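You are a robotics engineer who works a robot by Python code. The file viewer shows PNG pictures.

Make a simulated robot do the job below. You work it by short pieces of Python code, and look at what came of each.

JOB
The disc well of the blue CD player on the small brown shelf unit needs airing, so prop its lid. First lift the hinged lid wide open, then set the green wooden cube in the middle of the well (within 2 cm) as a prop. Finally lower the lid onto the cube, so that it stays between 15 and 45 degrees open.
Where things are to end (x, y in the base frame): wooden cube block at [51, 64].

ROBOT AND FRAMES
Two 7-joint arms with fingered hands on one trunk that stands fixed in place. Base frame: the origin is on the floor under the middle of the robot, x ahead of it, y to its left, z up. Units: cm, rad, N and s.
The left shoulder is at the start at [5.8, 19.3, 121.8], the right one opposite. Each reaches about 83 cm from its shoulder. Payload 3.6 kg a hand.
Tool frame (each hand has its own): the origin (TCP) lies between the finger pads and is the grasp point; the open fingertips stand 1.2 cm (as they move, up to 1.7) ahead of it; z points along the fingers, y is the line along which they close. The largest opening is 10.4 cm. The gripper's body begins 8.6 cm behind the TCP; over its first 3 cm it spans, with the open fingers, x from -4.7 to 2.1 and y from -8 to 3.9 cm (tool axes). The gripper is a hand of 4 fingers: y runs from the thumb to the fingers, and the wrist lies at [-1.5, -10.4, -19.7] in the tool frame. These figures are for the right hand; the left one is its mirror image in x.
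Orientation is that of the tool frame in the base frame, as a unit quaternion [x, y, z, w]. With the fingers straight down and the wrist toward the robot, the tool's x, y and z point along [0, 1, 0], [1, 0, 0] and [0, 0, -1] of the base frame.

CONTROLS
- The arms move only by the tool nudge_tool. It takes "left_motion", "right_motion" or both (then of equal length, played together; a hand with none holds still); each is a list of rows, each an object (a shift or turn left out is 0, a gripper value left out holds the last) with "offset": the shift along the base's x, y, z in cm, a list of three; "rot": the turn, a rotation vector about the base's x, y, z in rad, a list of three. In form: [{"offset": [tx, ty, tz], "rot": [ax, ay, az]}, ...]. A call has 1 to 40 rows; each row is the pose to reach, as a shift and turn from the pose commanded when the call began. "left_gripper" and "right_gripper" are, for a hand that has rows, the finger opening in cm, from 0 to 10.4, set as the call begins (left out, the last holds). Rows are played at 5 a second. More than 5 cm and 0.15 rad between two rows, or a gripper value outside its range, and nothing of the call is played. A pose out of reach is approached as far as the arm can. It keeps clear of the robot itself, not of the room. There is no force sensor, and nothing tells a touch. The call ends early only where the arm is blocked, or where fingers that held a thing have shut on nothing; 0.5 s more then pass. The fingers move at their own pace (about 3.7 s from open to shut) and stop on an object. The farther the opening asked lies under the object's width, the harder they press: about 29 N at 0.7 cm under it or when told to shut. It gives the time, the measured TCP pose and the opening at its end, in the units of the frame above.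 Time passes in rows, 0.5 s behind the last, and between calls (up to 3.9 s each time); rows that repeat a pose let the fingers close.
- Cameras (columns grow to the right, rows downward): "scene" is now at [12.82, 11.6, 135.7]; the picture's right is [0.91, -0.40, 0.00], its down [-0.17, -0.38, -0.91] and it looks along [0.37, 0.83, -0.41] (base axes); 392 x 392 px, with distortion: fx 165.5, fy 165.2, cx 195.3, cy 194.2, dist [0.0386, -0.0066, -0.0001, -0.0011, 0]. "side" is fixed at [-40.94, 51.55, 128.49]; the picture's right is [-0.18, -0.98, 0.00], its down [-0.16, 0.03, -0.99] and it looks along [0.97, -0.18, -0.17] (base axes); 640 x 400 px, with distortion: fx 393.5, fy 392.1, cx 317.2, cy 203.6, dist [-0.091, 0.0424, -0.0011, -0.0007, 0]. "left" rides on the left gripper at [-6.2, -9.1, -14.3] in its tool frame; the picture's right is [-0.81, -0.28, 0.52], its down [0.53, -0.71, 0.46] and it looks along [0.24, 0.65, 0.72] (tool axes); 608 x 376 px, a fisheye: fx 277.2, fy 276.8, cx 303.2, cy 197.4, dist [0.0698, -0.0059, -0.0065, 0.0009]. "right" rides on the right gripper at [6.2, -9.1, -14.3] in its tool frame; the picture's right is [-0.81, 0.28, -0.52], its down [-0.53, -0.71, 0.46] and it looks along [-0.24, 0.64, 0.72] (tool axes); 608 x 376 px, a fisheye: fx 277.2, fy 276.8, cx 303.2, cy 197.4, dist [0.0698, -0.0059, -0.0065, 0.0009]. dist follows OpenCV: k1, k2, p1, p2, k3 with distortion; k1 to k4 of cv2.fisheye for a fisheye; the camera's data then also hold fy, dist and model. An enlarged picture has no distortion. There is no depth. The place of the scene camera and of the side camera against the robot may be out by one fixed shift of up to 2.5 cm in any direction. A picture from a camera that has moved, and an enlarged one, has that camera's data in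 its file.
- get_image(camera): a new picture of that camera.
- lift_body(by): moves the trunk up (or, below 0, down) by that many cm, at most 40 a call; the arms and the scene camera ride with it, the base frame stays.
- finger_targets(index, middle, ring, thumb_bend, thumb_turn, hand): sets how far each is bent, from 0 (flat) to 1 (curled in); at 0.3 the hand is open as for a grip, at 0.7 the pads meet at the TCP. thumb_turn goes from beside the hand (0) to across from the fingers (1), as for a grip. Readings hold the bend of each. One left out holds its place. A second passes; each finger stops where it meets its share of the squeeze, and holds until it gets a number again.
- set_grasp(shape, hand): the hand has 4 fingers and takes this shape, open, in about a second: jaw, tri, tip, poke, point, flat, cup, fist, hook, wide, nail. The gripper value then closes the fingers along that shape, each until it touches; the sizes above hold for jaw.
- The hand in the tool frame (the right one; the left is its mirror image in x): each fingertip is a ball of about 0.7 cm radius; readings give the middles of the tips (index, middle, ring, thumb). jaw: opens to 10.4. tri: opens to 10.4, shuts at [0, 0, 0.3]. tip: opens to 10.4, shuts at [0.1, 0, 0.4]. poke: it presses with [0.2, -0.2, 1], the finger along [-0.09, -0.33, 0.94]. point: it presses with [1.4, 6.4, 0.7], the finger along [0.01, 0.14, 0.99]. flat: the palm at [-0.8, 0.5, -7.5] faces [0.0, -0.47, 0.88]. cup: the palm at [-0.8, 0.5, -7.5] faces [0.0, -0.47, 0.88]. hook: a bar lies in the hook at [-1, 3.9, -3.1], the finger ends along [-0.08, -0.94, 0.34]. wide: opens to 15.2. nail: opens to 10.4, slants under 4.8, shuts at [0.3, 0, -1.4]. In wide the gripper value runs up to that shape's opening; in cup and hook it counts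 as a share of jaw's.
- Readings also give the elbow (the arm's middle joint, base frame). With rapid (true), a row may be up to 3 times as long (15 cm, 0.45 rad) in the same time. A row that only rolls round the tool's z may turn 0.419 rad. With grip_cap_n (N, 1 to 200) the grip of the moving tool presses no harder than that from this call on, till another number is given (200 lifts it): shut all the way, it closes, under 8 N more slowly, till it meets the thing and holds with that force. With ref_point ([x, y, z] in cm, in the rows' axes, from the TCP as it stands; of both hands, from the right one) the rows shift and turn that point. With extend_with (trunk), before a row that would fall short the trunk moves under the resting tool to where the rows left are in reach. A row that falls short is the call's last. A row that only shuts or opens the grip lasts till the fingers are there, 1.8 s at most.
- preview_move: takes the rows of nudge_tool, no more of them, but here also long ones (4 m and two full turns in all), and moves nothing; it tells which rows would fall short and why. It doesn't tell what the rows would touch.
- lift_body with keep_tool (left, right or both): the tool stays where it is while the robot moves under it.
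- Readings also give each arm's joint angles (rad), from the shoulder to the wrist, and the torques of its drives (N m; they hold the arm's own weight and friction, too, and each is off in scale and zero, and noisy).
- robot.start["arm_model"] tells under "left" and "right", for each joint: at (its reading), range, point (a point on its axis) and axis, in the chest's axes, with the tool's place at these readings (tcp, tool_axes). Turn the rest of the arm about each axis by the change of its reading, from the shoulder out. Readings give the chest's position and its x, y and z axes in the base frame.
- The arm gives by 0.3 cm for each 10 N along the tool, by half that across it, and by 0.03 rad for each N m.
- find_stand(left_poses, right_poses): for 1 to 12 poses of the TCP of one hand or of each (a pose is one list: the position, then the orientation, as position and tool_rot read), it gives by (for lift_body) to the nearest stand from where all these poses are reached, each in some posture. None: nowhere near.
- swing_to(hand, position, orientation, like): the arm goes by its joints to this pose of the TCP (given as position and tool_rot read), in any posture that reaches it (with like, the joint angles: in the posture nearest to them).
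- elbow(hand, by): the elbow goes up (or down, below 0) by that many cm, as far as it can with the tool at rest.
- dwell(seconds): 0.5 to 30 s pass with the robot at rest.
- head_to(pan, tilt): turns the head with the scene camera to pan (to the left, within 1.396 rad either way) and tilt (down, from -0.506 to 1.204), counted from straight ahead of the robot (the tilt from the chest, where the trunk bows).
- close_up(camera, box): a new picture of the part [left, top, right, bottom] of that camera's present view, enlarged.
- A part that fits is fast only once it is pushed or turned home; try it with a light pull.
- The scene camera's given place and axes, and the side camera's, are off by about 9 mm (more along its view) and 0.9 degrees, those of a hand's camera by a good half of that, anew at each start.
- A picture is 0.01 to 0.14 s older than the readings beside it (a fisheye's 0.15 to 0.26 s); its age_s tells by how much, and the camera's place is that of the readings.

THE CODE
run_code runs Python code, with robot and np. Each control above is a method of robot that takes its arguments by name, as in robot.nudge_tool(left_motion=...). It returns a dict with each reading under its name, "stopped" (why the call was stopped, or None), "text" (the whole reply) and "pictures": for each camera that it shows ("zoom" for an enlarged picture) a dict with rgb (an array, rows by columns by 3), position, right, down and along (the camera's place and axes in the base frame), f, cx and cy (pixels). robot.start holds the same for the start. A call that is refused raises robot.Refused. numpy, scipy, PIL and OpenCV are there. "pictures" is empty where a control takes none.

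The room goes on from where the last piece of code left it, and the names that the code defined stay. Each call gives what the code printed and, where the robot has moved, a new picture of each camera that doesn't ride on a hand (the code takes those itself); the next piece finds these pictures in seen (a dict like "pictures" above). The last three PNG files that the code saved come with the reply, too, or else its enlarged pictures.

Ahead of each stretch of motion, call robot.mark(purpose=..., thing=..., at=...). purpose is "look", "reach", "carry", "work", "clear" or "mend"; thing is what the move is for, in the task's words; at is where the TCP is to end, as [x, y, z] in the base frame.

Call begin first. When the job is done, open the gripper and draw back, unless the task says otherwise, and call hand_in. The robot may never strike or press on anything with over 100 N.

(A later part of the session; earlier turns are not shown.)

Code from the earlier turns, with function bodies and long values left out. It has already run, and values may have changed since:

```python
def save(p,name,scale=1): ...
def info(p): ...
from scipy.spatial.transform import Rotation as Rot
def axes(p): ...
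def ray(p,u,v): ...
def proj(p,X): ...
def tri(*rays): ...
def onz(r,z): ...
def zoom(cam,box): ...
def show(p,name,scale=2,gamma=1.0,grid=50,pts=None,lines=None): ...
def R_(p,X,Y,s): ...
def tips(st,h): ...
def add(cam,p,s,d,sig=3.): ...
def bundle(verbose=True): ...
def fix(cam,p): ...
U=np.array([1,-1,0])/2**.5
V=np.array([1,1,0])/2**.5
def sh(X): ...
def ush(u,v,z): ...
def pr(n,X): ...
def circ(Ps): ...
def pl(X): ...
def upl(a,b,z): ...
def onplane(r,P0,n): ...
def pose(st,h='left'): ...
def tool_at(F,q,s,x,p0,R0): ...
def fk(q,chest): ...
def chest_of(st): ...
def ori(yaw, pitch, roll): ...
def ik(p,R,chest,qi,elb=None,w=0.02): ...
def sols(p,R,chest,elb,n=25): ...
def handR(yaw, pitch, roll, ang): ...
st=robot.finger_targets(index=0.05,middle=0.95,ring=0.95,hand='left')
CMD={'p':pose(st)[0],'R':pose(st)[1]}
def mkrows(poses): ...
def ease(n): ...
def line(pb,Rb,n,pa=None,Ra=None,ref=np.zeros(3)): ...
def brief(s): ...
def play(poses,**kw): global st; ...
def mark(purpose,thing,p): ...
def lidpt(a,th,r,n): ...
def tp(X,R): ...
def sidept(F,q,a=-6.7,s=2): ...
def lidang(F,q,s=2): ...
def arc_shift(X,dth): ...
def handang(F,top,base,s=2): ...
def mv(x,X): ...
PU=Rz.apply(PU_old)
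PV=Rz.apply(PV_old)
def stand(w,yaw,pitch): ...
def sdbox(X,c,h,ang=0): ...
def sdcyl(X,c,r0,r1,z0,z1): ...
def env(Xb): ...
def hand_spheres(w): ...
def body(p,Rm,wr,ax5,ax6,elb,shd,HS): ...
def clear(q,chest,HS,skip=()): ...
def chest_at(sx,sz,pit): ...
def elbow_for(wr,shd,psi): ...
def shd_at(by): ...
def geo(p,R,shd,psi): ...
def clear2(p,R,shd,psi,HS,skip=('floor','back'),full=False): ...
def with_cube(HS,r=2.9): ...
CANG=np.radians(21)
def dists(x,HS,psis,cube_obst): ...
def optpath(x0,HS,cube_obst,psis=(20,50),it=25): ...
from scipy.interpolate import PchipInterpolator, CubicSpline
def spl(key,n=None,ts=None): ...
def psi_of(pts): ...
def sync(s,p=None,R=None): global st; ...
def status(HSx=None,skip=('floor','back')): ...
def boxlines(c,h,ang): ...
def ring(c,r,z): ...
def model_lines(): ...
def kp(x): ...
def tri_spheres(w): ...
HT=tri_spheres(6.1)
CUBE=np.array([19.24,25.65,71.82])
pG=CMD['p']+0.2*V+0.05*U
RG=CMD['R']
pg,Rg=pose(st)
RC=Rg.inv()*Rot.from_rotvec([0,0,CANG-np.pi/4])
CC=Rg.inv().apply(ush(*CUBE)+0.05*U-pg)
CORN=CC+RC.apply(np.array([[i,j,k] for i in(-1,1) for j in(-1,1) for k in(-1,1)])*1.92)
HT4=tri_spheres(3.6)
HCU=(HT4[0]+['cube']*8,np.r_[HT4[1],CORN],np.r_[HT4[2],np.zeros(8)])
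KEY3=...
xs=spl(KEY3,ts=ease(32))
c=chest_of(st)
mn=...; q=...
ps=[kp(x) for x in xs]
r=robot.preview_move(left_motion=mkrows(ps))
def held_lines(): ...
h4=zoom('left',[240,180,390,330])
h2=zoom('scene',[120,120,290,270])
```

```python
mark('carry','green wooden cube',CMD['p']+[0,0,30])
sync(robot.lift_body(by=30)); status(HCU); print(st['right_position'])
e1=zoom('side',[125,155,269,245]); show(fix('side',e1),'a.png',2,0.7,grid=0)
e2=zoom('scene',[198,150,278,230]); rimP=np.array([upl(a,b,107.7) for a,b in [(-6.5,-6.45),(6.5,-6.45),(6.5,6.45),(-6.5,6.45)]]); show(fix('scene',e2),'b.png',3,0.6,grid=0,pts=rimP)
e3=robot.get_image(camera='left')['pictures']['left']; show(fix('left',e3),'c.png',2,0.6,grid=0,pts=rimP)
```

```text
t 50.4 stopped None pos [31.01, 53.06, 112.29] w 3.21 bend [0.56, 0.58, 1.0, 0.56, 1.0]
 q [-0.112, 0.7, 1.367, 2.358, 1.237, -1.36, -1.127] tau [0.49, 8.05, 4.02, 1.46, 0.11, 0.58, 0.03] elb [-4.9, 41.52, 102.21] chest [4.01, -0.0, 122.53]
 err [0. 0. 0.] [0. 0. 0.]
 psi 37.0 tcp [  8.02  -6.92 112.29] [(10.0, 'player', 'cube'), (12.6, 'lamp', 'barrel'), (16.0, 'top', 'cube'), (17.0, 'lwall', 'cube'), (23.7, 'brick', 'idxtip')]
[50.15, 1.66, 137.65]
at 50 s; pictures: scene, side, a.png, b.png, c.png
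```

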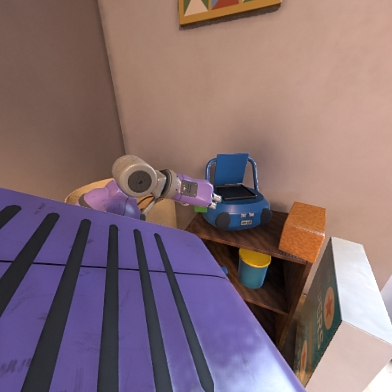

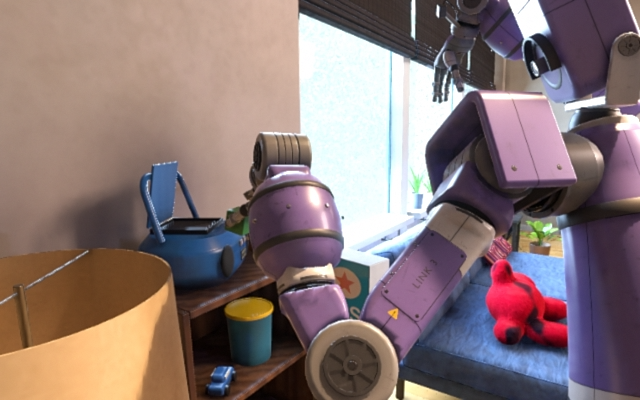

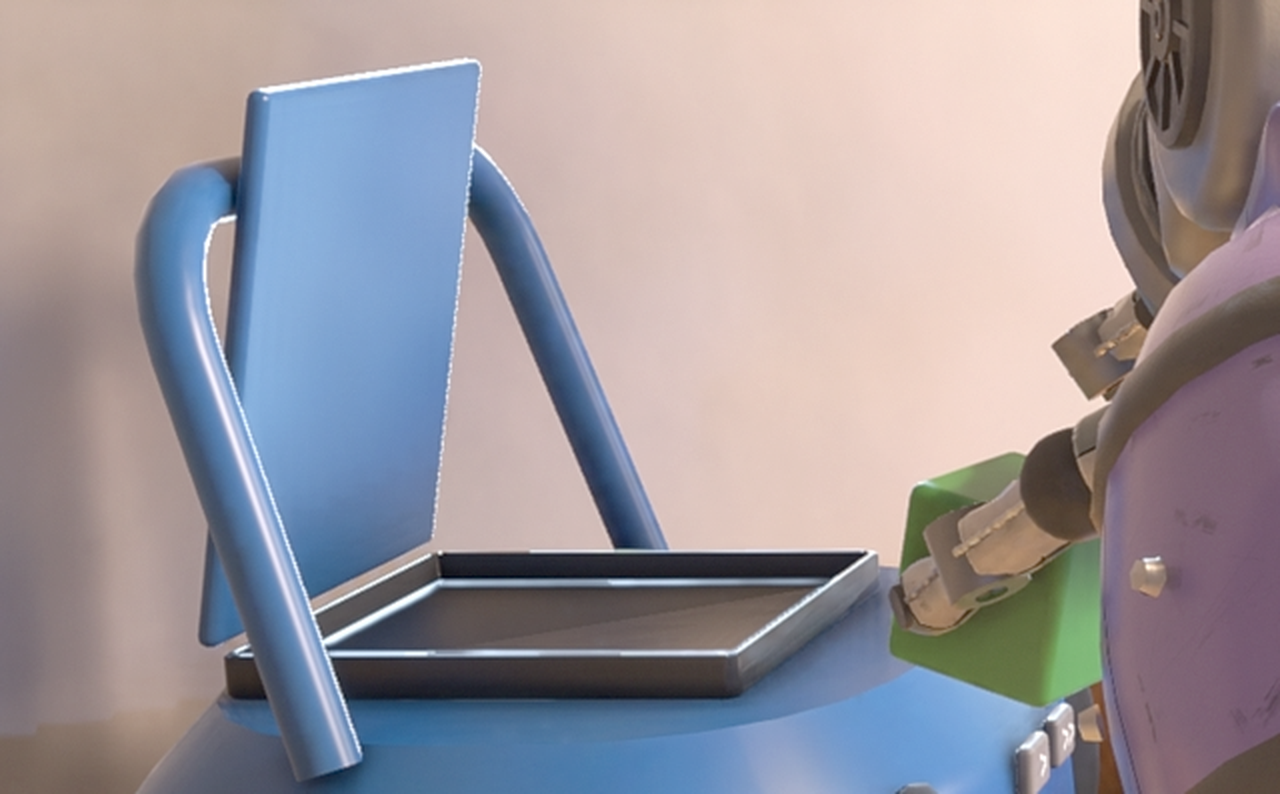

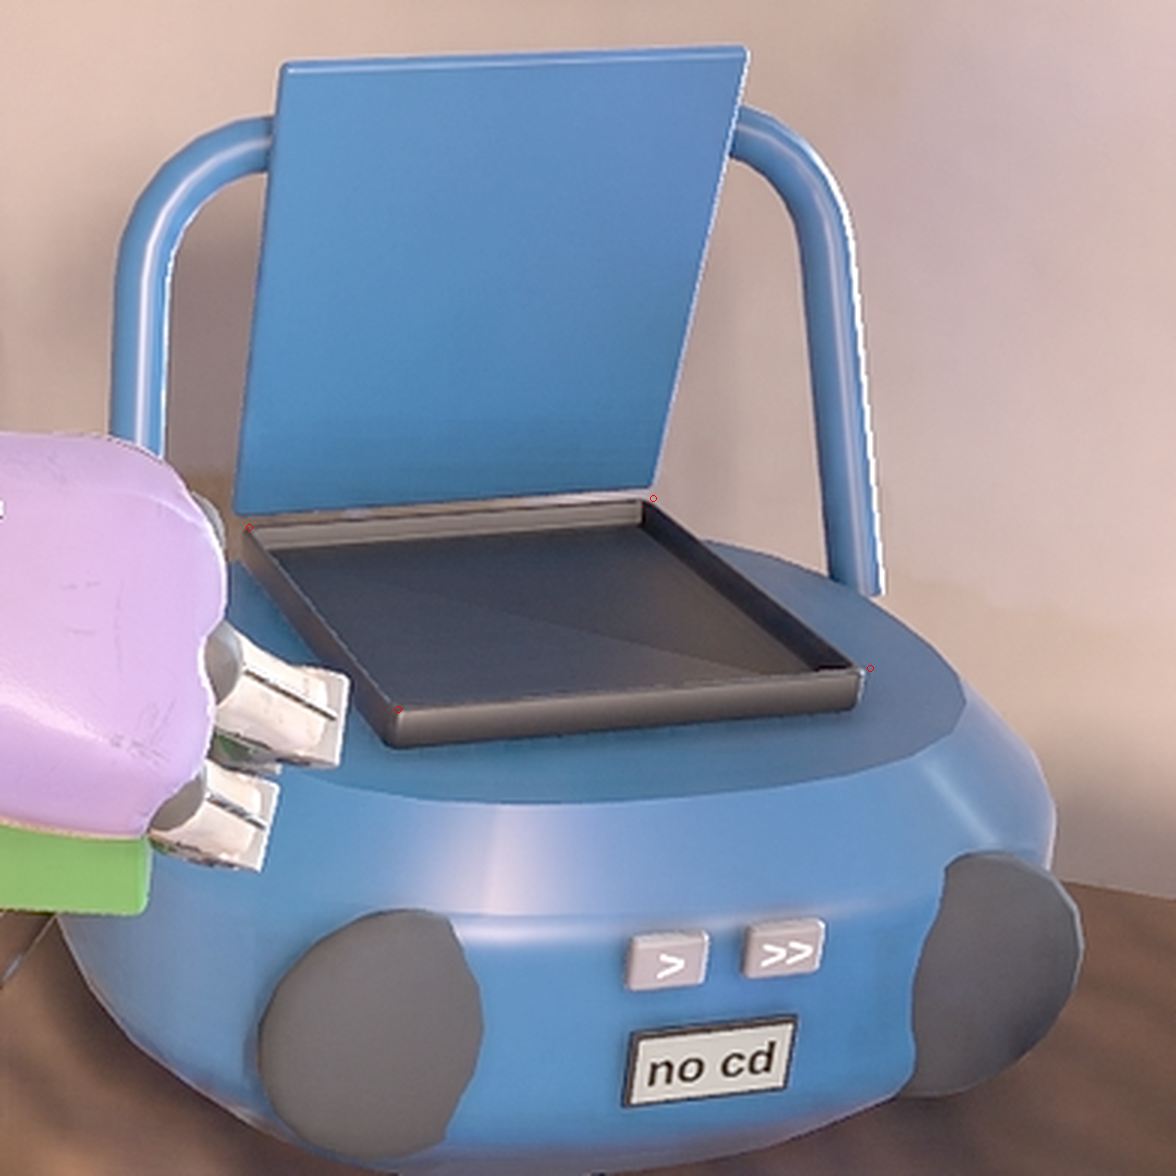

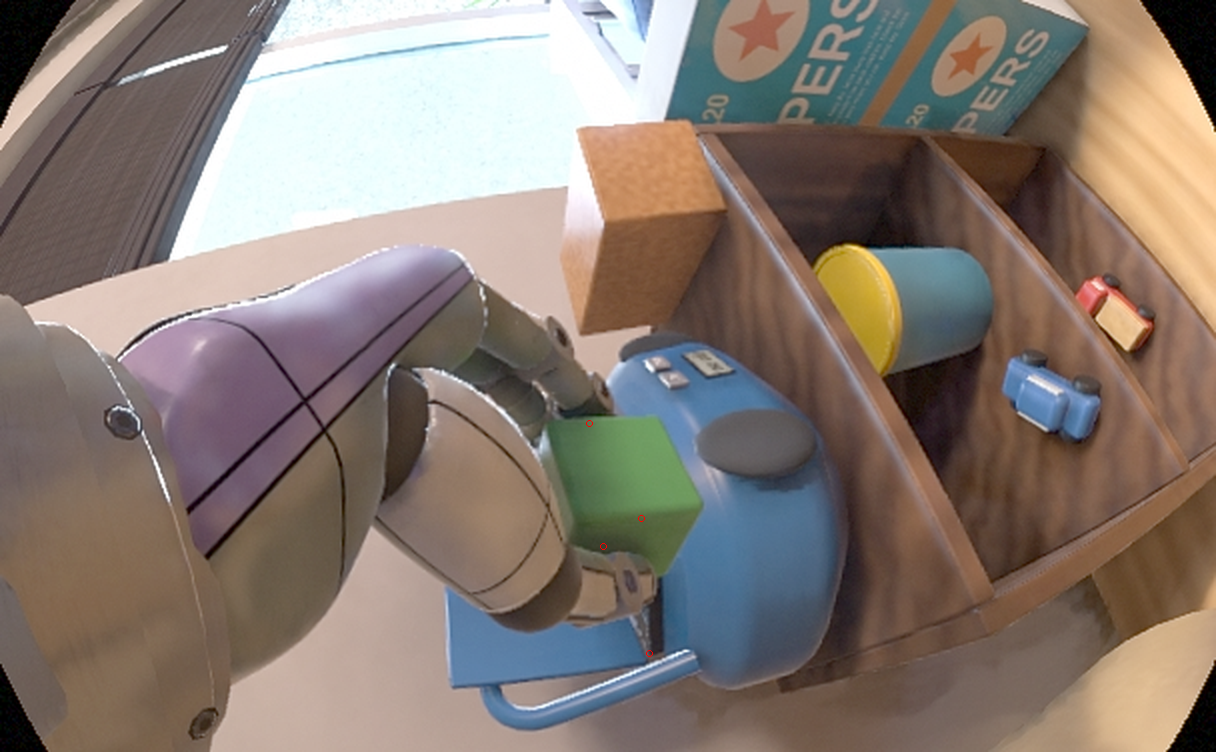

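```python
F1,F2=fix('side',e1),fix('scene',e2); M={}
for k,a,b in [('floorBR',(440,584),(643,524)),('BR',(438,551),(645,499)),('FR',(873,551),(861,669)),('FL',(733,656),(397,713)),('BL',(227,655),(246,528)),('lidTL',(257,97),(286,66)),('lidTR',(472,64),(744,51)),('lidHL',(209,637),(238,510))]:
    M[k],e=tri(R_(F1,*a,2),R_(F2,*b,3)); print(k,M[k],pl(M[k]),np.round(e,2))
WC=(M['BR']+M['FR']+M['FL']+M['BL'])/4; print('well centre',WC)
RP=Rot.from_rotvec([0,0,np.arctan2(PV[1],PV[0])-(np.pi/4+CANG)])*Rg
TGT=np.array([*(0.62*WC[:2]+0.38*np.array([51,64])),M['floorBR'][2]+1.95]); print('target',TGT,pl(TGT))
CC2=CC+Rg.inv().apply([0,0,0.12])
pP=TGT-RP.apply(CC2)
xa=np.r_[sh(CMD['p']),54,34,0]; xe=np.r_[sh(pP+[0,0,1.3]),72,46,2]
KEY4=np.array([xa,[11,3,113.2,63,41,1],np.r_[sh(pP-PV*2+[0,0,3.8]),71,45.5,2],xe])
ps=[kp(x) for x in spl(KEY4,ts=ease(16))]; ps[-1]=(ps[-1][0],RP)
q=np.array(st['left_joint angles']); c=chest_of(st)
def lid_sd(X,th):
    Y=pl(X); t=np.radians(th); b=Y[:,1]-6.81; z=Y[:,2]-108.16
    return sdbox(np.c_[Y[:,0],-b*np.cos(t)+z*np.sin(t),b*np.sin(t)+z*np.cos(t)],(0,6.85,0),(6.85,7.15,.3))
def handle_sd(X,ph):
    Y=pl(X); t=np.radians(ph); pts=np.array([[-11.25,0],[-10.35,10.6],[-9.4,12.9],[-7.2,13.9],[7.2,13.9],[9.4,12.9],[10.35,10.6],[11.25,0]])
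    Q=np.c_[pts[:,0],2.02+pts[:,1]*np.sin(t),106.1+pts[:,1]*np.cos(t)]; D=[]
    for A,B in zip(Q[:-1],Q[1:]):
        s=np.clip((Y-A)@(B-A)/((B-A)@(B-A)),0,1); D.append(np.linalg.norm(Y-A-s[:,None]*(B-A),axis=1))
    return np.min(D,0)-0.75
def rim_sd(X):
    Y=pl(X); return np.min([sdbox(Y,(s*6.35,0,107.1),(.15,6.5,.6)) for s in(-1,1)]+[sdbox(Y,(0,s*6.35,107.1),(6.5,.15,.6)) for s in(-1,1)],0)
def clearP(q,c,H,th,ph):
    t,T,pts,axs=fk(q,c); n,C,r=body(t,T,pts[5],-axs[4],axs[5],pts[3],pts[1],H); o=[]
    for k,d in [('lid',lid_sd(C,th)),('handle',handle_sd(C,ph)),('rim',rim_sd(C))]:
        d=d-r; i=d.argmin(); o.append((round(float(d[i]),1),k,n[i]))
    return o
mn=9
for p,R in ps+[(pP,RP)]:
    q,e=ik(p,R,c,q); cl=sorted(clear(q,c,HCU)+clearP(q,c,HCU,80,15.7)); print(pl(p),psi_of(fk(q,c)[2]).round(),cl[:4])
print(q,fk(q,c)[2][3])
print(robot.preview_move(left_motion=mkrows(ps))['text'])
```

```text
floorBR [ 59.46  70.25 106.76] [  6.28   6.49 106.76] [0.08 0.08]
BR [ 59.37  70.2  107.7 ] [  6.2    6.42 107.7 ] [0.01 0.01]
FR [ 56.66  57.79 107.63] [  6.34  -6.28 107.63] [0. 0.]
FL [ 44.12  60.57 107.61] [ -6.5   -6.39 107.61] [0.03 0.03]
BL [ 46.93  73.18 107.67] [ -6.59   6.53 107.67] [0.01 0.01]
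lidTL [ 46.33  71.26 121.76] [ -6.74   4.53 121.76] [0.03 0.03]
lidTR [ 59.34  68.3  121.7 ] [  6.6    4.56 121.7 ] [0.01 0.01]
lidHL [ 46.83  73.54 108.16] [ -6.76   6.86 108.16] [0.03 0.03]
well centre [ 51.77  65.43 107.65]
target [ 51.48  64.89 108.71] [ -0.3   -0.53 108.71]
[-17.07 -16.15 112.4 ] 38.0 [(9.4, 'player', 'cube'), (11.7, 'rim', 'cube'), (12.1, 'lamp', 'barrel'), (15.9, 'top', 'cube')]
[-16.3  -15.43 112.54] 39.0 [(8.8, 'player', 'cube'), (10.7, 'rim', 'cube'), (11.6, 'lamp', 'barrel'), (15.8, 'handle', 'cube')]
[-15.3  -14.53 112.71] 41.0 [(8.0, 'player', 'cube'), (9.5, 'rim', 'cube'), (11.0, 'lamp', 'barrel'), (14.8, 'handle', 'cube')]
[-14.12 -13.47 112.89] 43.0 [(7.3, 'player', 'cube'), (8.1, 'rim', 'cube'), (10.5, 'lamp', 'barrel'), (13.6, 'handle', 'cube')]
[-12.77 -12.3  113.05] 45.0 [(6.6, 'player', 'cube'), (6.6, 'rim', 'cube'), (10.0, 'lamp', 'fore'), (12.3, 'handle', 'cube')]
[-11.3  -11.05 113.16] 48.0 [(5.1, 'rim', 'cube'), (5.4, 'player', 'cube'), (8.9, 'lamp', 'fore'), (10.9, 'handle', 'cube')]
[ -9.72  -9.74 113.2 ] 51.0 [(3.8, 'rim', 'cube'), (4.6, 'player', 'cube'), (8.1, 'lamp', 'fore'), (9.6, 'handle', 'cube')]
[ -7.91  -8.42 113.19] 55.0 [(3.3, 'rim', 'cube'), (4.4, 'player', 'cube'), (7.6, 'lamp', 'fore'), (8.5, 'handle', 'cube')]
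[ -5.9   -7.1  113.16] 60.0 [(3.4, 'rim', 'cube'), (4.2, 'player', 'cube'), (7.7, 'lamp', 'fore'), (7.8, 'handle', 'cube')]
[ -3.94  -5.82 113.1 ] 66.0 [(3.2, 'rim', 'cube'), (4.1, 'player', 'cube'), (7.7, 'handle', 'cube'), (8.6, 'lamp', 'fore')]
[ -2.24  -4.64 113.01] 73.0 [(3.0, 'rim', 'cube'), (4.1, 'player', 'cube'), (7.9, 'lid', 'cube'), (8.0, 'handle', 'cube')]
[ -0.96  -3.57 112.9 ] 79.0 [(3.0, 'rim', 'cube'), (4.0, 'player', 'cube'), (6.8, 'lid', 'cube'), (8.1, 'handle', 'cube')]
[ -0.16  -2.64 112.78] 83.0 [(3.2, 'rim', 'cube'), (3.9, 'player', 'cube'), (6.0, 'lid', 'cube'), (7.5, 'handle', 'cube')]
[  0.09  -1.8  112.13] 85.0 [(3.2, 'player', 'cube'), (3.3, 'rim', 'cube'), (5.3, 'lid', 'cube'), (7.0, 'handle', 'ring')]
[  0.01  -1.06 111.05] 87.0 [(2.1, 'player', 'cube'), (3.4, 'rim', 'cube'), (4.7, 'lid', 'cube'), (6.7, 'handle', 'ring')]
[ -0.11  -0.56 110.27] 88.0 [(1.4, 'player', 'cube'), (3.5, 'rim', 'idxtip'), (4.4, 'lid', 'cube'), (6.6, 'handle', 'ring')]
[ -0.11  -0.56 108.97] 90.0 [(0.1, 'player', 'cube'), (2.8, 'rim', 'idxtip'), (4.6, 'lid', 'cube'), (7.3, 'handle', 'thtip')]
[-0.2   1.62  0.65  1.44  1.22 -0.73 -0.55] [  9.57  50.35 123.02]
every row is in reach
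left fingertips at the last pose, as now bent (base frame): [[53.7, 63.7, 109.3], [54.1, 64.9, 110.6], [50.4, 62.2, 116.8], [49.1, 65.9, 110.2]]
at 50 s; pictures: scene, side
```

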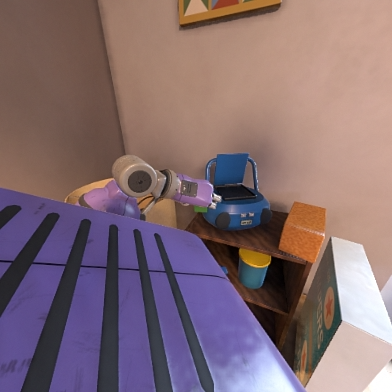

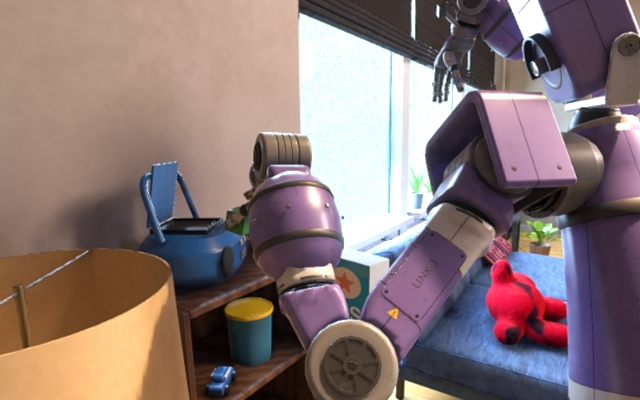

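```python
KEY4=np.array([xa,[11,3,113.2,63,41,1],np.r_[sh(pP-PV*2+[0,0,3.8]),71,45.5,2],xe])
ts=np.interp(np.arange(1,16),[0,2,5,11,15],[0,.07,.28,.8,1]); ps=[kp(x) for x in spl(KEY4,ts=ts)]; ps[-1]=(ps[-1][0],RP)
ps+=[(pP+[0,0,h],RP) for h in (.7,.3,.05)]
mark('carry','green wooden cube',pP); play(ps); print(pl(pose(st)[0]+pose(st)[1].apply(CC2)))
e2=zoom('scene',[205,165,271,231]); show(fix('scene',e2),'b.png',3,0.6,grid=0,lines=[(upl(-6.3,0,106.76),upl(6.3,0,106.76)),(upl(0,-6.3,106.76),upl(0,6.3,106.76))])
h4=zoom('left',[220,130,440,350]); show(fix('left',h4),'a.png',2,0.55,grid=0,pts=[TGT+a*1.93*PU+b*1.93*PV-[0,0,1.95] for a in(-1,1) for b in(-1,1)])
```

```text
t 54.3 stopped None pos [51.61, 64.73, 109.16] w 3.21 bend [0.56, 0.58, 1.0, 0.56, 1.0]
 q [-0.112, 1.616, 0.564, 1.443, 1.227, -0.728, -0.559] tau [7.71, 10.77, 6.48, -0.08, -0.09, 0.44, -0.01] elb [9.36, 50.44, 122.95] chest [4.01, -0.0, 122.53]
 err [-0.04 -0.08  0.14] [-0.01 -0.24 -0.31]
[ -0.32  -0.61 108.9 ]
at 54 s; pictures: scene, side, b.png, a.png
```

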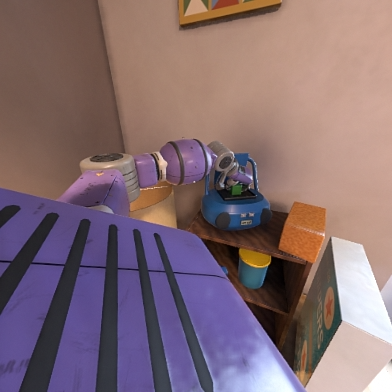

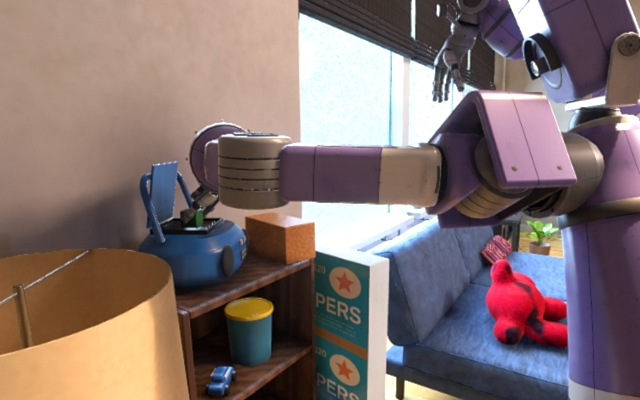

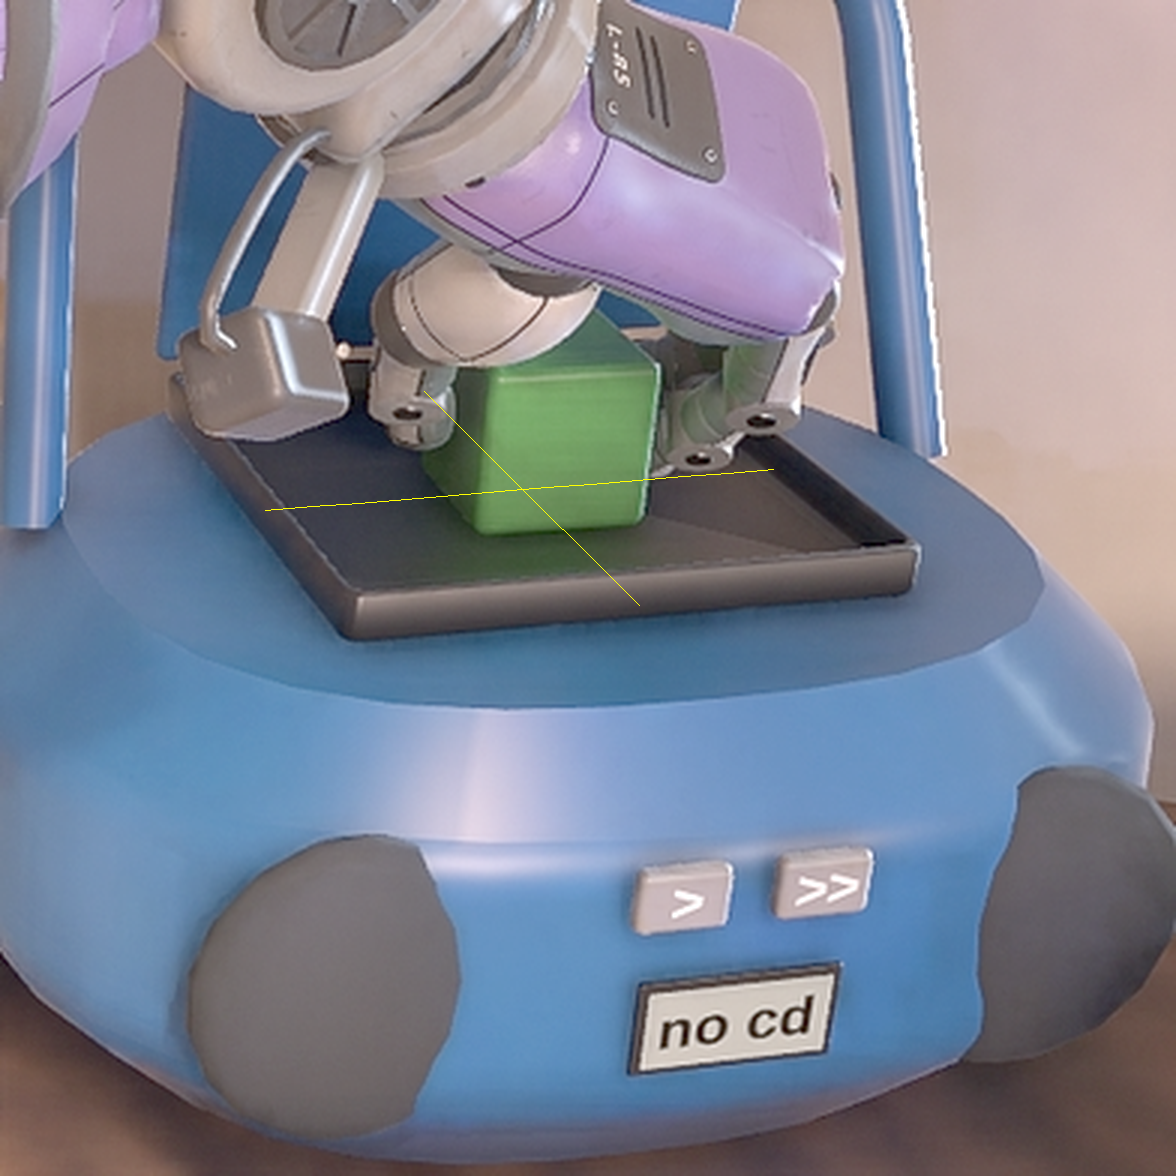

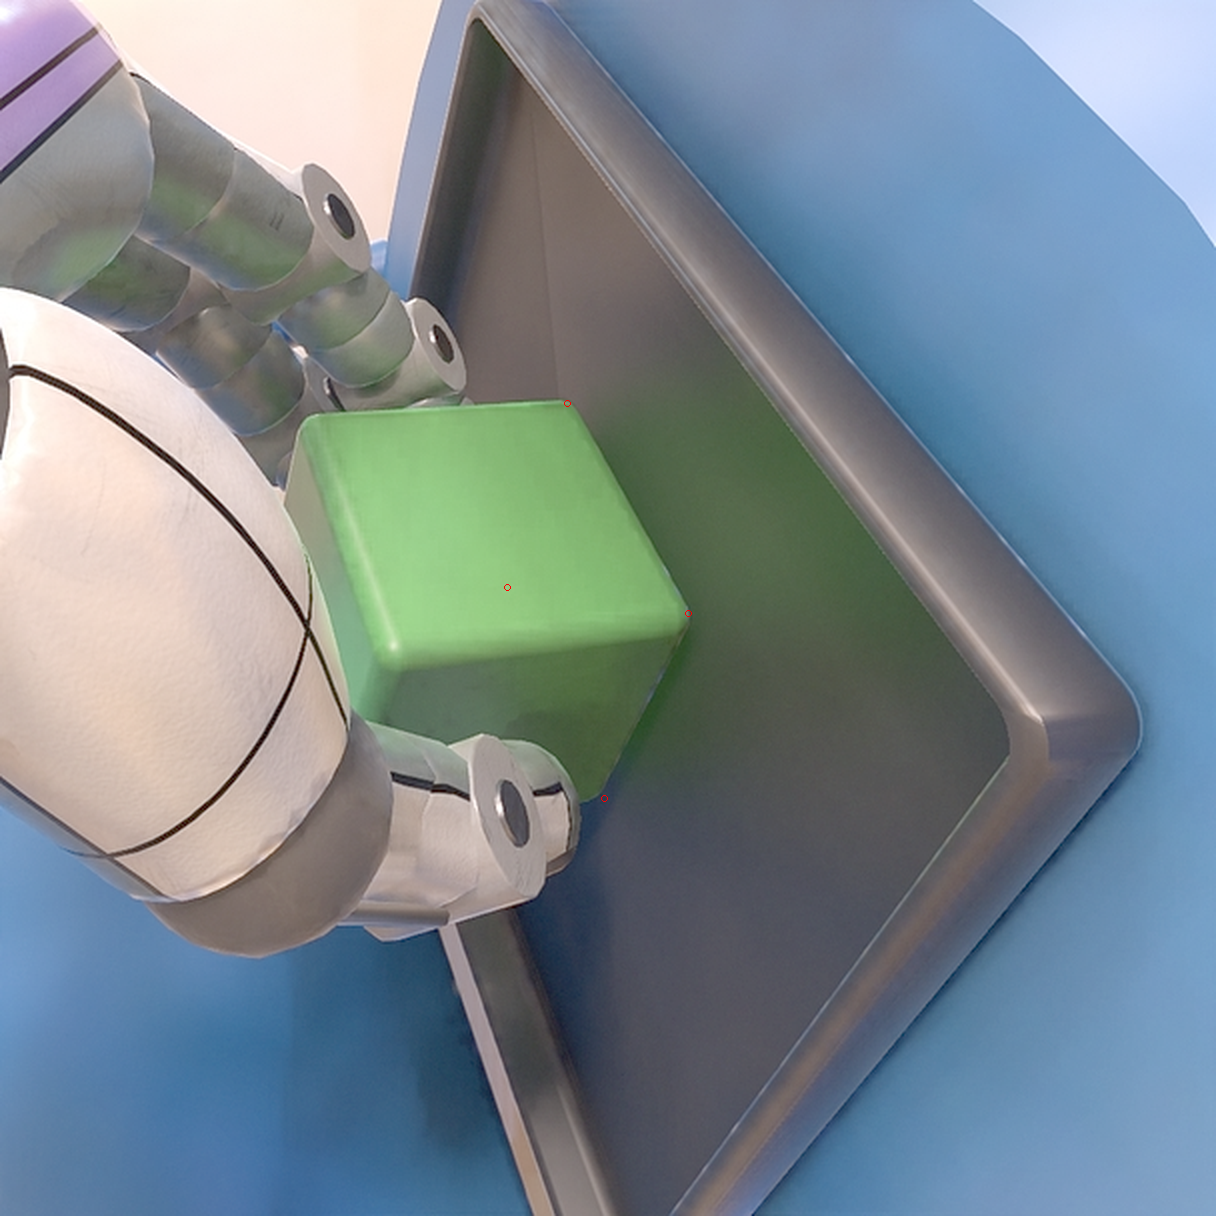

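```python
HB,HZ=6.83,108.16
Fm=np.array([0.0,3.74,0.4]); RL=ori(75,65,-90)
CP=pl(pose(st)[0]+pose(st)[1].apply(CC2)); CP[2]=108.7
pR=CMD['p']-[0,0,.12]; f0=pl(pR+RP.apply(Fm)); print(f0,np.degrees((RL*RP.inv()).magnitude()))
hook=pl(lidpt(0,80.3,13.2,1.45)); print(hook)
KF=np.array([[*f0,0],[f0[0],f0[1]-1.3,f0[2]+3.8,0.03],[2.8,-2.2,118,.4],[1.4,-0.3,123,.8],[0.3,3.6,124.5,.98],[0,5.9,123.5,1],[*hook,1]])
s_=np.r_[0,np.cumsum(np.linalg.norm(np.diff(KF,axis=0)*[1,1,1,14],axis=1))]; sp=PchipInterpolator(s_/s_[-1],KF)
rv=(RL*RP.inv()).as_rotvec(); psA=[]
for x in sp(ease(22)):
    R=Rot.from_rotvec(rv*x[3])*RP; psA.append((upl(*x[:3])-R.apply(Fm),R))
q=np.array(st['left_joint angles']); c=chest_of(st)
for p,R in psA:
    q,e=ik(p,R,c,q); cu=(sdbox(pl(p+R.apply(HT[1])),CP,(2,2,2))-HT[2]).min().round(1)
    print(pl(p+R.apply(Fm)),q,round(e,2),'cube',cu,sorted(clear(q,c,HT)+clearP(q,c,HT,80.3,15.7))[:3])
print(fk(q,c)[2][3])
psB=[(lidpt(0,th,r,1.0)-RL.apply(Fm),RL) for th,r in [(80,13.2),(77,13.1),(73,12.95),(68,12.8),(62,12.6),(56,12.5),(50,12.5),(44,12.5),(39,12.5),(35,12.5),(32,12.5),(30,12.5),(28.5,12.5)]]
for (p,R),th in zip(psB,[80,77,73,68,62,56,50,44,39,35,32,30,28.5]):
    q,e=ik(p,R,c,q); print(th,q,round(e,2),sorted(clear(q,c,HT)+clearP(q,c,HT,th,15.7))[:3],fk(q,c)[2][3])
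print(robot.preview_move(left_motion=mkrows(psA+psB))['text'])
```

```text
[  3.63  -0.7  108.55] 95.67751346882143
[ -0.     6.04 121.42]
[  3.63  -0.95 109.13] [-0.11  1.62  0.57  1.45  1.22 -0.74 -0.54] 0.0 cube 0.7 [(1.1, 'player', 'idxtip'), (2.0, 'rim', 'idxtip'), (5.6, 'lid', 'midtip')]
[  3.63  -1.29 109.91] [-0.09  1.61  0.58  1.47  1.2  -0.78 -0.53] 0.0 cube 0.7 [(1.9, 'player', 'idxtip'), (2.3, 'rim', 'idxtip'), (5.8, 'lid', 'midtip')]
[  3.63  -1.66 110.86] [-0.07  1.61  0.6   1.49  1.18 -0.81 -0.51] 0.0 cube 0.7 [(2.9, 'player', 'idxtip'), (2.9, 'rim', 'idxtip'), (6.0, 'lid', 'midtip')]
[  3.63  -1.95 111.9 ] [-0.05  1.61  0.61  1.5   1.17 -0.84 -0.48] 0.0 cube 1.2 [(3.7, 'rim', 'idxtip'), (3.9, 'player', 'idxtip'), (6.1, 'lid', 'midtip')]
[  3.61  -2.04 112.99] [-0.04  1.61  0.62  1.52  1.14 -0.87 -0.43] 0.0 cube 1.8 [(4.6, 'rim', 'idxtip'), (5.0, 'player', 'idxtip'), (6.0, 'lid', 'midtip')]
[  3.52  -2.1  114.12] [-0.03  1.61  0.63  1.55  1.07 -0.91 -0.3 ] 0.0 cube 2.6 [(5.6, 'rim', 'thtip'), (5.8, 'lid', 'midtip'), (6.2, 'player', 'idxtip')]
[  3.35  -2.15 115.26] [-0.02  1.6   0.64  1.59  0.97 -0.95 -0.11] 0.0 cube 3.2 [(5.7, 'lid', 'midtip'), (6.2, 'rim', 'thtip'), (6.5, 'handle', 'midtip')]
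[  3.13  -2.18 116.41] [-0.02  1.61  0.65  1.64  0.86 -1.01  0.13] 0.0 cube 4.0 [(5.6, 'lid', 'midtip'), (6.1, 'handle', 'midtip'), (6.7, 'rim', 'thtip')]
[  2.89  -2.2  117.58] [-0.03  1.64  0.65  1.67  0.78 -1.09  0.36] 0.0 cube 4.9 [(5.4, 'lid', 'midtip'), (5.9, 'handle', 'midtip'), (7.1, 'rim', 'thtip')]
[  2.64  -2.15 118.78] [-0.05  1.69  0.66  1.68  0.73 -1.16  0.56] 0.0 cube 5.8 [(5.2, 'lid', 'midtip'), (5.8, 'handle', 'midtip'), (7.8, 'rim', 'thtip')]
[  2.35  -1.88 120.04] [-0.08  1.74  0.67  1.67  0.72 -1.23  0.74] 0.0 cube 6.8 [(4.9, 'lid', 'midtip'), (5.6, 'handle', 'midtip'), (8.8, 'rim', 'thtip')]
[  2.03  -1.43 121.25] [-0.11  1.8   0.68  1.64  0.72 -1.3   0.91] 0.0 cube 7.8 [(4.3, 'lid', 'midtip'), (5.5, 'handle', 'midtip'), (9.7, 'rim', 'thtip')]
[  1.7   -0.86 122.29] [-0.14  1.86  0.7   1.59  0.74 -1.36  1.05] 0.0 cube 8.6 [(3.9, 'lid', 'midtip'), (5.5, 'handle', 'midtip'), (10.6, 'rim', 'thtip')]
[  1.36  -0.22 123.08] [-0.17  1.9   0.72  1.53  0.76 -1.4   1.15] 0.0 cube 9.1 [(3.6, 'lid', 'midtip'), (5.4, 'handle', 'midtip'), (10.8, 'back', 'idxtip')]
[  0.98   0.8  123.75] [-0.2   1.95  0.73  1.46  0.79 -1.42  1.24] 0.0 cube 9.5 [(3.0, 'lid', 'midtip'), (5.0, 'handle', 'midtip'), (10.0, 'back', 'idxtip')]
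[  0.61   2.14 124.27] [-0.24  1.99  0.75  1.37  0.82 -1.42  1.3 ] 0.0 cube 9.8 [(2.3, 'lid', 'midtip'), (4.5, 'handle', 'midtip'), (9.0, 'back', 'idxtip')]
[  0.33   3.43 124.5 ] [-0.27  2.01  0.76  1.29  0.84 -1.41  1.32] 0.0 cube 9.9 [(2.0, 'lid', 'idxtip'), (4.1, 'handle', 'midtip'), (8.0, 'back', 'idxtip')]
[  0.13   4.8  124.25] [-0.3   2.03  0.76  1.22  0.85 -1.37  1.32] 0.0 cube 9.7 [(1.5, 'lid', 'idxtip'), (3.4, 'handle', 'midtip'), (6.9, 'back', 'idxtip')]
[  0.01   5.82 123.66] [-0.32  2.03  0.76  1.18  0.86 -1.34  1.32] 0.0 cube 9.1 [(1.2, 'lid', 'idxtip'), (2.7, 'handle', 'idxtip'), (6.1, 'back', 'idxtip')]
[  0.     5.97 122.96] [-0.33  2.02  0.76  1.18  0.85 -1.33  1.33] 0.0 cube 8.4 [(0.8, 'lid', 'idxtip'), (2.0, 'handle', 'idxtip'), (6.0, 'back', 'idxtip')]
[  0.     6.02 122.13] [-0.34  2.02  0.75  1.2   0.84 -1.33  1.35] 0.0 cube 7.6 [(0.5, 'lid', 'idxtip'), (1.2, 'handle', 'idxtip'), (6.0, 'back', 'idxtip')]
[ -0.     6.04 121.42] [-0.35  2.01  0.75  1.21  0.84 -1.32  1.37] 0.0 cube 6.8 [(0.2, 'lid', 'idxtip'), (0.5, 'handle', 'idxtip'), (6.0, 'back', 'idxtip')]
[ 17.75  46.67 131.15]
80 [-0.34  2.    0.75  1.23  0.83 -1.34  1.38] 0.0 [(-0.1, 'lid', 'idxtip'), (0.4, 'handle', 'midtip'), (6.4, 'back', 'idxtip')] [ 17.55  46.77 131.12]
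77 [-0.33  1.99  0.75  1.27  0.82 -1.36  1.4 ] 0.0 [(-0.1, 'lid', 'idxtip'), (0.4, 'handle', 'midtip'), (7.0, 'back', 'idxtip')] [ 17.3   46.9  131.05]
73 [-0.32  1.98  0.74  1.31  0.81 -1.39  1.42] 0.0 [(-0.1, 'lid', 'idxtip'), (0.7, 'handle', 'midtip'), (7.7, 'back', 'idxtip')] [ 17.01  47.06 130.93]
68 [-0.31  1.97  0.74  1.37  0.8  -1.42  1.45] 0.0 [(-0.1, 'lid', 'idxtip'), (1.5, 'handle', 'midtip'), (8.6, 'back', 'idxtip')] [ 16.7   47.23 130.77]
62 [-0.31  1.96  0.74  1.43  0.78 -1.45  1.48] 0.0 [(-0.0, 'lid', 'idxtip'), (2.5, 'handle', 'midtip'), (8.3, 'rim', 'thtip')] [ 16.41  47.41 130.55]
56 [-0.3   1.95  0.73  1.48  0.77 -1.48  1.52] 0.0 [(-0.0, 'lid', 'idxtip'), (3.6, 'handle', 'midtip'), (7.5, 'rim', 'thtip')] [ 16.19  47.56 130.33]
50 [-0.3   1.94  0.73  1.53  0.76 -1.51  1.55] 0.0 [(-0.0, 'lid', 'idxtip'), (4.8, 'handle', 'midtip'), (6.8, 'rim', 'thtip')] [ 16.03  47.68 130.13]
44 [-0.31  1.93  0.72  1.58  0.76 -1.54  1.59] 0.0 [(-0.0, 'lid', 'idxtip'), (6.0, 'handle', 'midtip'), (6.2, 'rim', 'thtip')] [ 15.94  47.78 129.91]
39 [-0.32  1.93  0.72  1.61  0.75 -1.55  1.62] 0.0 [(-0.0, 'lid', 'idxtip'), (5.8, 'rim', 'thtip'), (6.3, 'player', 'thtip')] [ 15.9   47.84 129.72]
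35 [-0.32  1.92  0.72  1.64  0.74 -1.57  1.64] 0.0 [(-0.0, 'lid', 'idxtip'), (5.4, 'rim', 'thtip'), (5.7, 'player', 'thtip')] [ 15.9   47.89 129.56]
32 [-0.33  1.92  0.71  1.65  0.74 -1.57  1.66] 0.0 [(-0.0, 'lid', 'idxtip'), (5.2, 'player', 'thtip'), (5.2, 'rim', 'thtip')] [ 15.91  47.91 129.44]
30 [-0.34  1.92  0.71  1.66  0.74 -1.58  1.67] 0.0 [(-0.0, 'lid', 'idxtip'), (4.8, 'player', 'thtip'), (5.1, 'rim', 'thtip')] [ 15.93  47.93 129.36]
28.5 [-0.34  1.92  0.71  1.67  0.74 -1.58  1.68] 0.0 [(-0.0, 'lid', 'idxtip'), (4.6, 'player', 'thtip'), (5.0, 'rim', 'thtip')] [ 15.95  47.94 129.3 ]
every row is in reach
left fingertips at the last pose, as now bent (base frame): [[51.6, 60.3, 114.4], [49.8, 60.7, 114.5], [46.8, 55.8, 119.6], [49.6, 56.0, 112.4]]
at 54 s; pictures: scene, side
```

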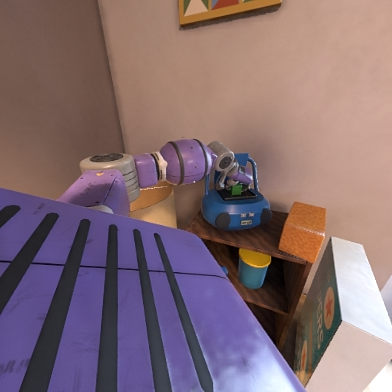

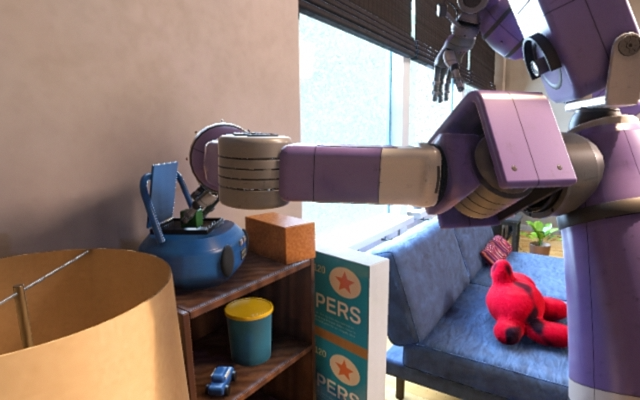

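```python
mark('clear','green wooden cube',pR); play([(pR,RP)]*3,left_gripper=6.0); print(st['left_fingertips'])
hook=pl(lidpt(0,80.3,13.2,1.75))
KF[-1,:3]=hook; KF[-2,1]=6.2; KF[-3,1]=3.8
s_=np.r_[0,np.cumsum(np.linalg.norm(np.diff(KF,axis=0)*[1,1,1,18],axis=1))]; sp=PchipInterpolator(s_/s_[-1],KF); psA=[]
for x in sp(ease(28)):
    R=Rot.from_rotvec(rv*x[3])*RP; psA.append((upl(*x[:3])-R.apply(Fm),R))
mx=max((b[1]*a[1].inv()).magnitude() for a,b in zip(psA[:-1],psA[1:])); print(mx)
if st['left_width']>5.3 and mx<0.15:
    mark('reach','lid of the blue CD player',psA[-1][0]); play(psA); print(pl(tips(st,'left')))
e1=zoom('side',[125,145,285,245]); show(fix('side',e1),'a.png',2,0.7,grid=0)
e2=zoom('scene',[198,150,278,230]); show(fix('scene',e2),'b.png',3,0.6,grid=0)
```

```text
t 55.3 stopped None pos [51.54, 64.73, 109.07] w 5.17 bend [0.48, 0.5, 1.0, 0.5, 1.0]
 q [-0.112, 1.614, 0.564, 1.443, 1.225, -0.726, -0.557] tau [8.15, 10.71, 6.87, 0.12, -0.18, 0.49, 0.02] elb [9.42, 50.57, 123.3] chest [4.01, -0.0, 122.53]
 err [-0.11 -0.08  0.17] [-0.   -0.18 -0.46]
[[-0.9, 3.55, 0.35], [0.9, 3.28, 0.38], [2.47, -0.58, -6.12], [-0.03, -3.54, 0.22]]
0.1243280431379792
at 55 s; pictures: scene, side, a.png, b.png
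```

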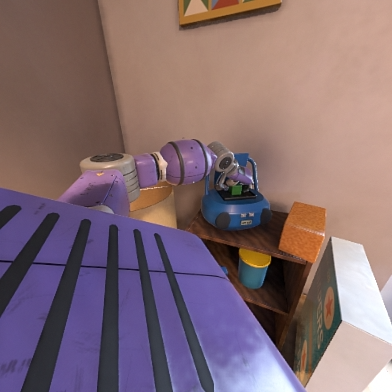

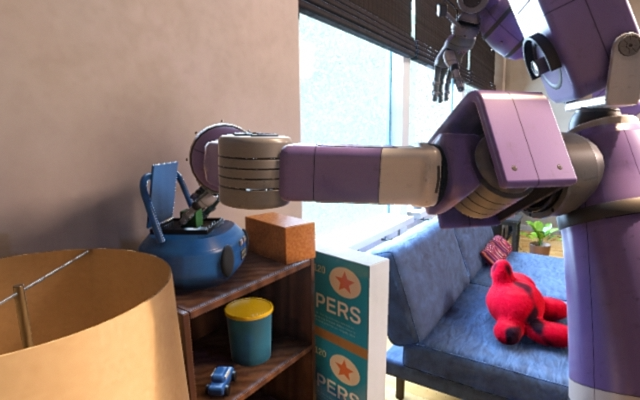

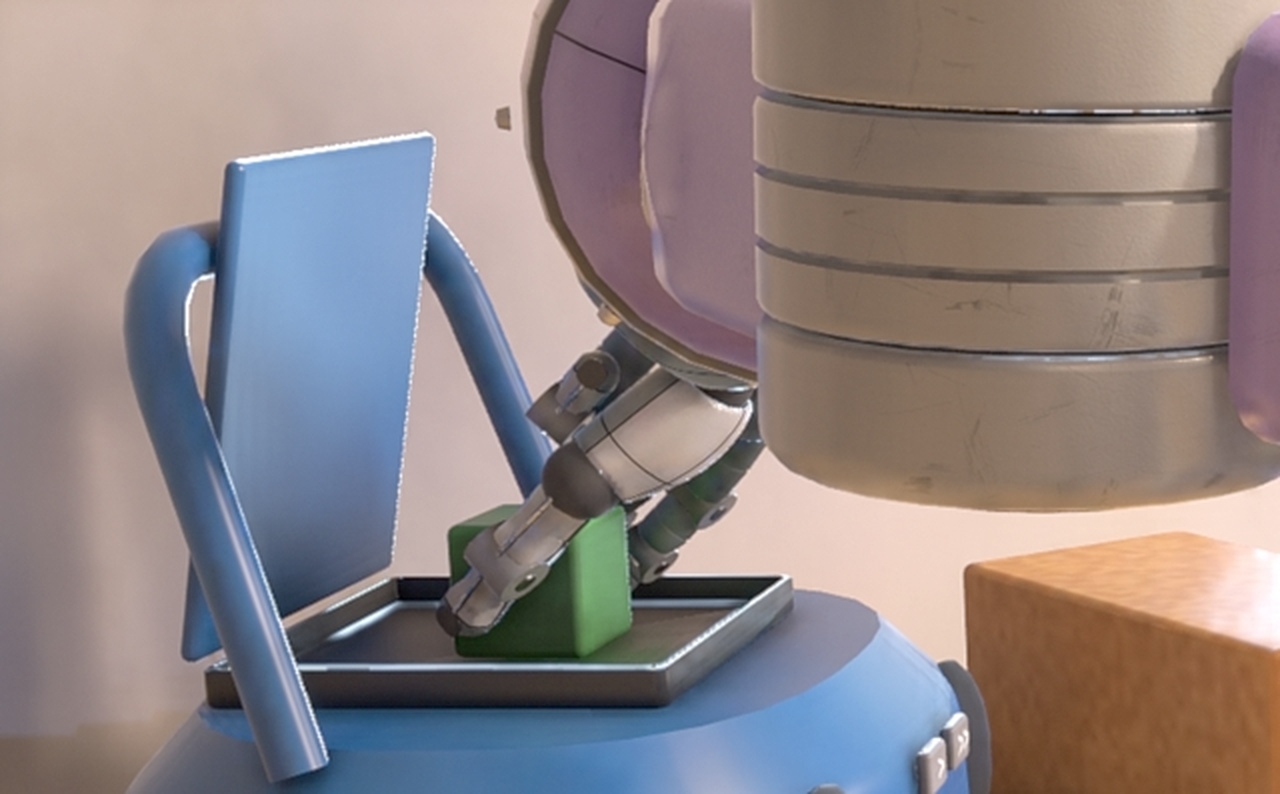

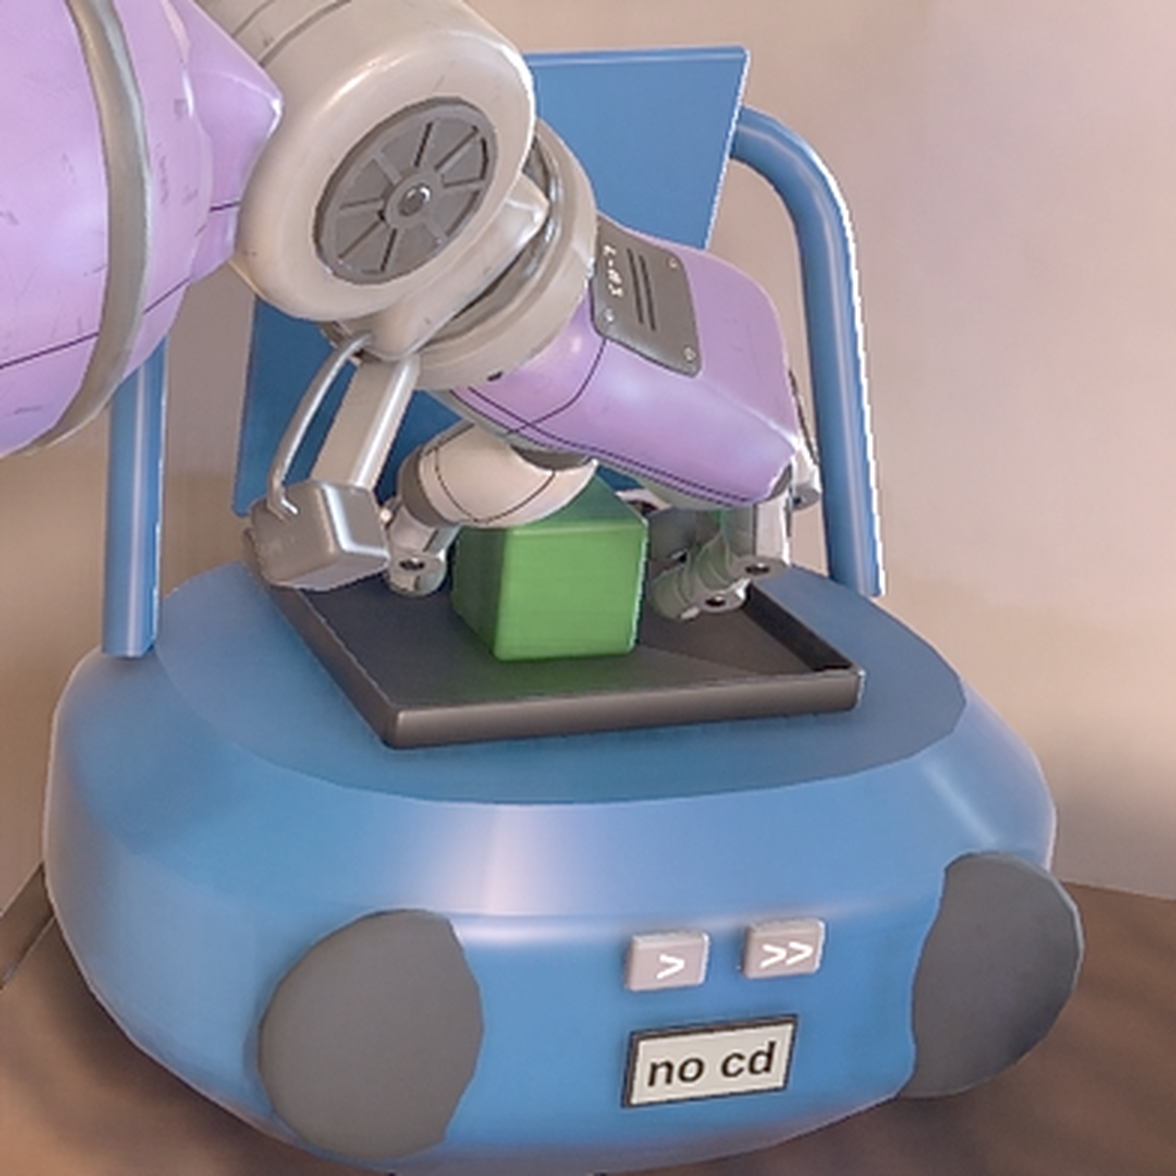

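```python
mark('reach','lid of the blue CD player',psA[-1][0]); play(psA); print(pl(tips(st,'left')),st['left_fingertips'])
e1=zoom('side',[125,145,285,245]); show(fix('side',e1),'a.png',2,0.7,grid=0)
e2=zoom('scene',[198,150,278,230]); show(fix('scene',e2),'b.png',3,0.6,grid=0)
```

```text
t 61.3 stopped None pos [52.25, 68.03, 120.42] w 6.17 bend [0.46, 0.47, 0.95, 0.46, 0.99]
 q [-0.342, 2.014, 0.737, 1.196, 0.845, -1.311, 1.361] tau [11.92, 7.9, 5.43, -0.89, -1.25, 0.12, 0.05] elb [17.84, 46.58, 131.58] chest [4.01, -0.0, 122.55]
 err [-0.13 -0.04  0.17] [ 0.18  0.13 -0.03]
[[  0.69   6.25 121.6 ]
 [ -1.02   6.27 121.65]
 [ -2.92  -0.17 125.14]
 [ -0.45  -0.66 118.55]] [[-0.81, 3.74, 0.45], [0.9, 3.72, 0.39], [2.58, -0.69, -5.53], [0.07, -3.85, 0.26]]
at 61 s; pictures: scene, side, a.png, b.png
```

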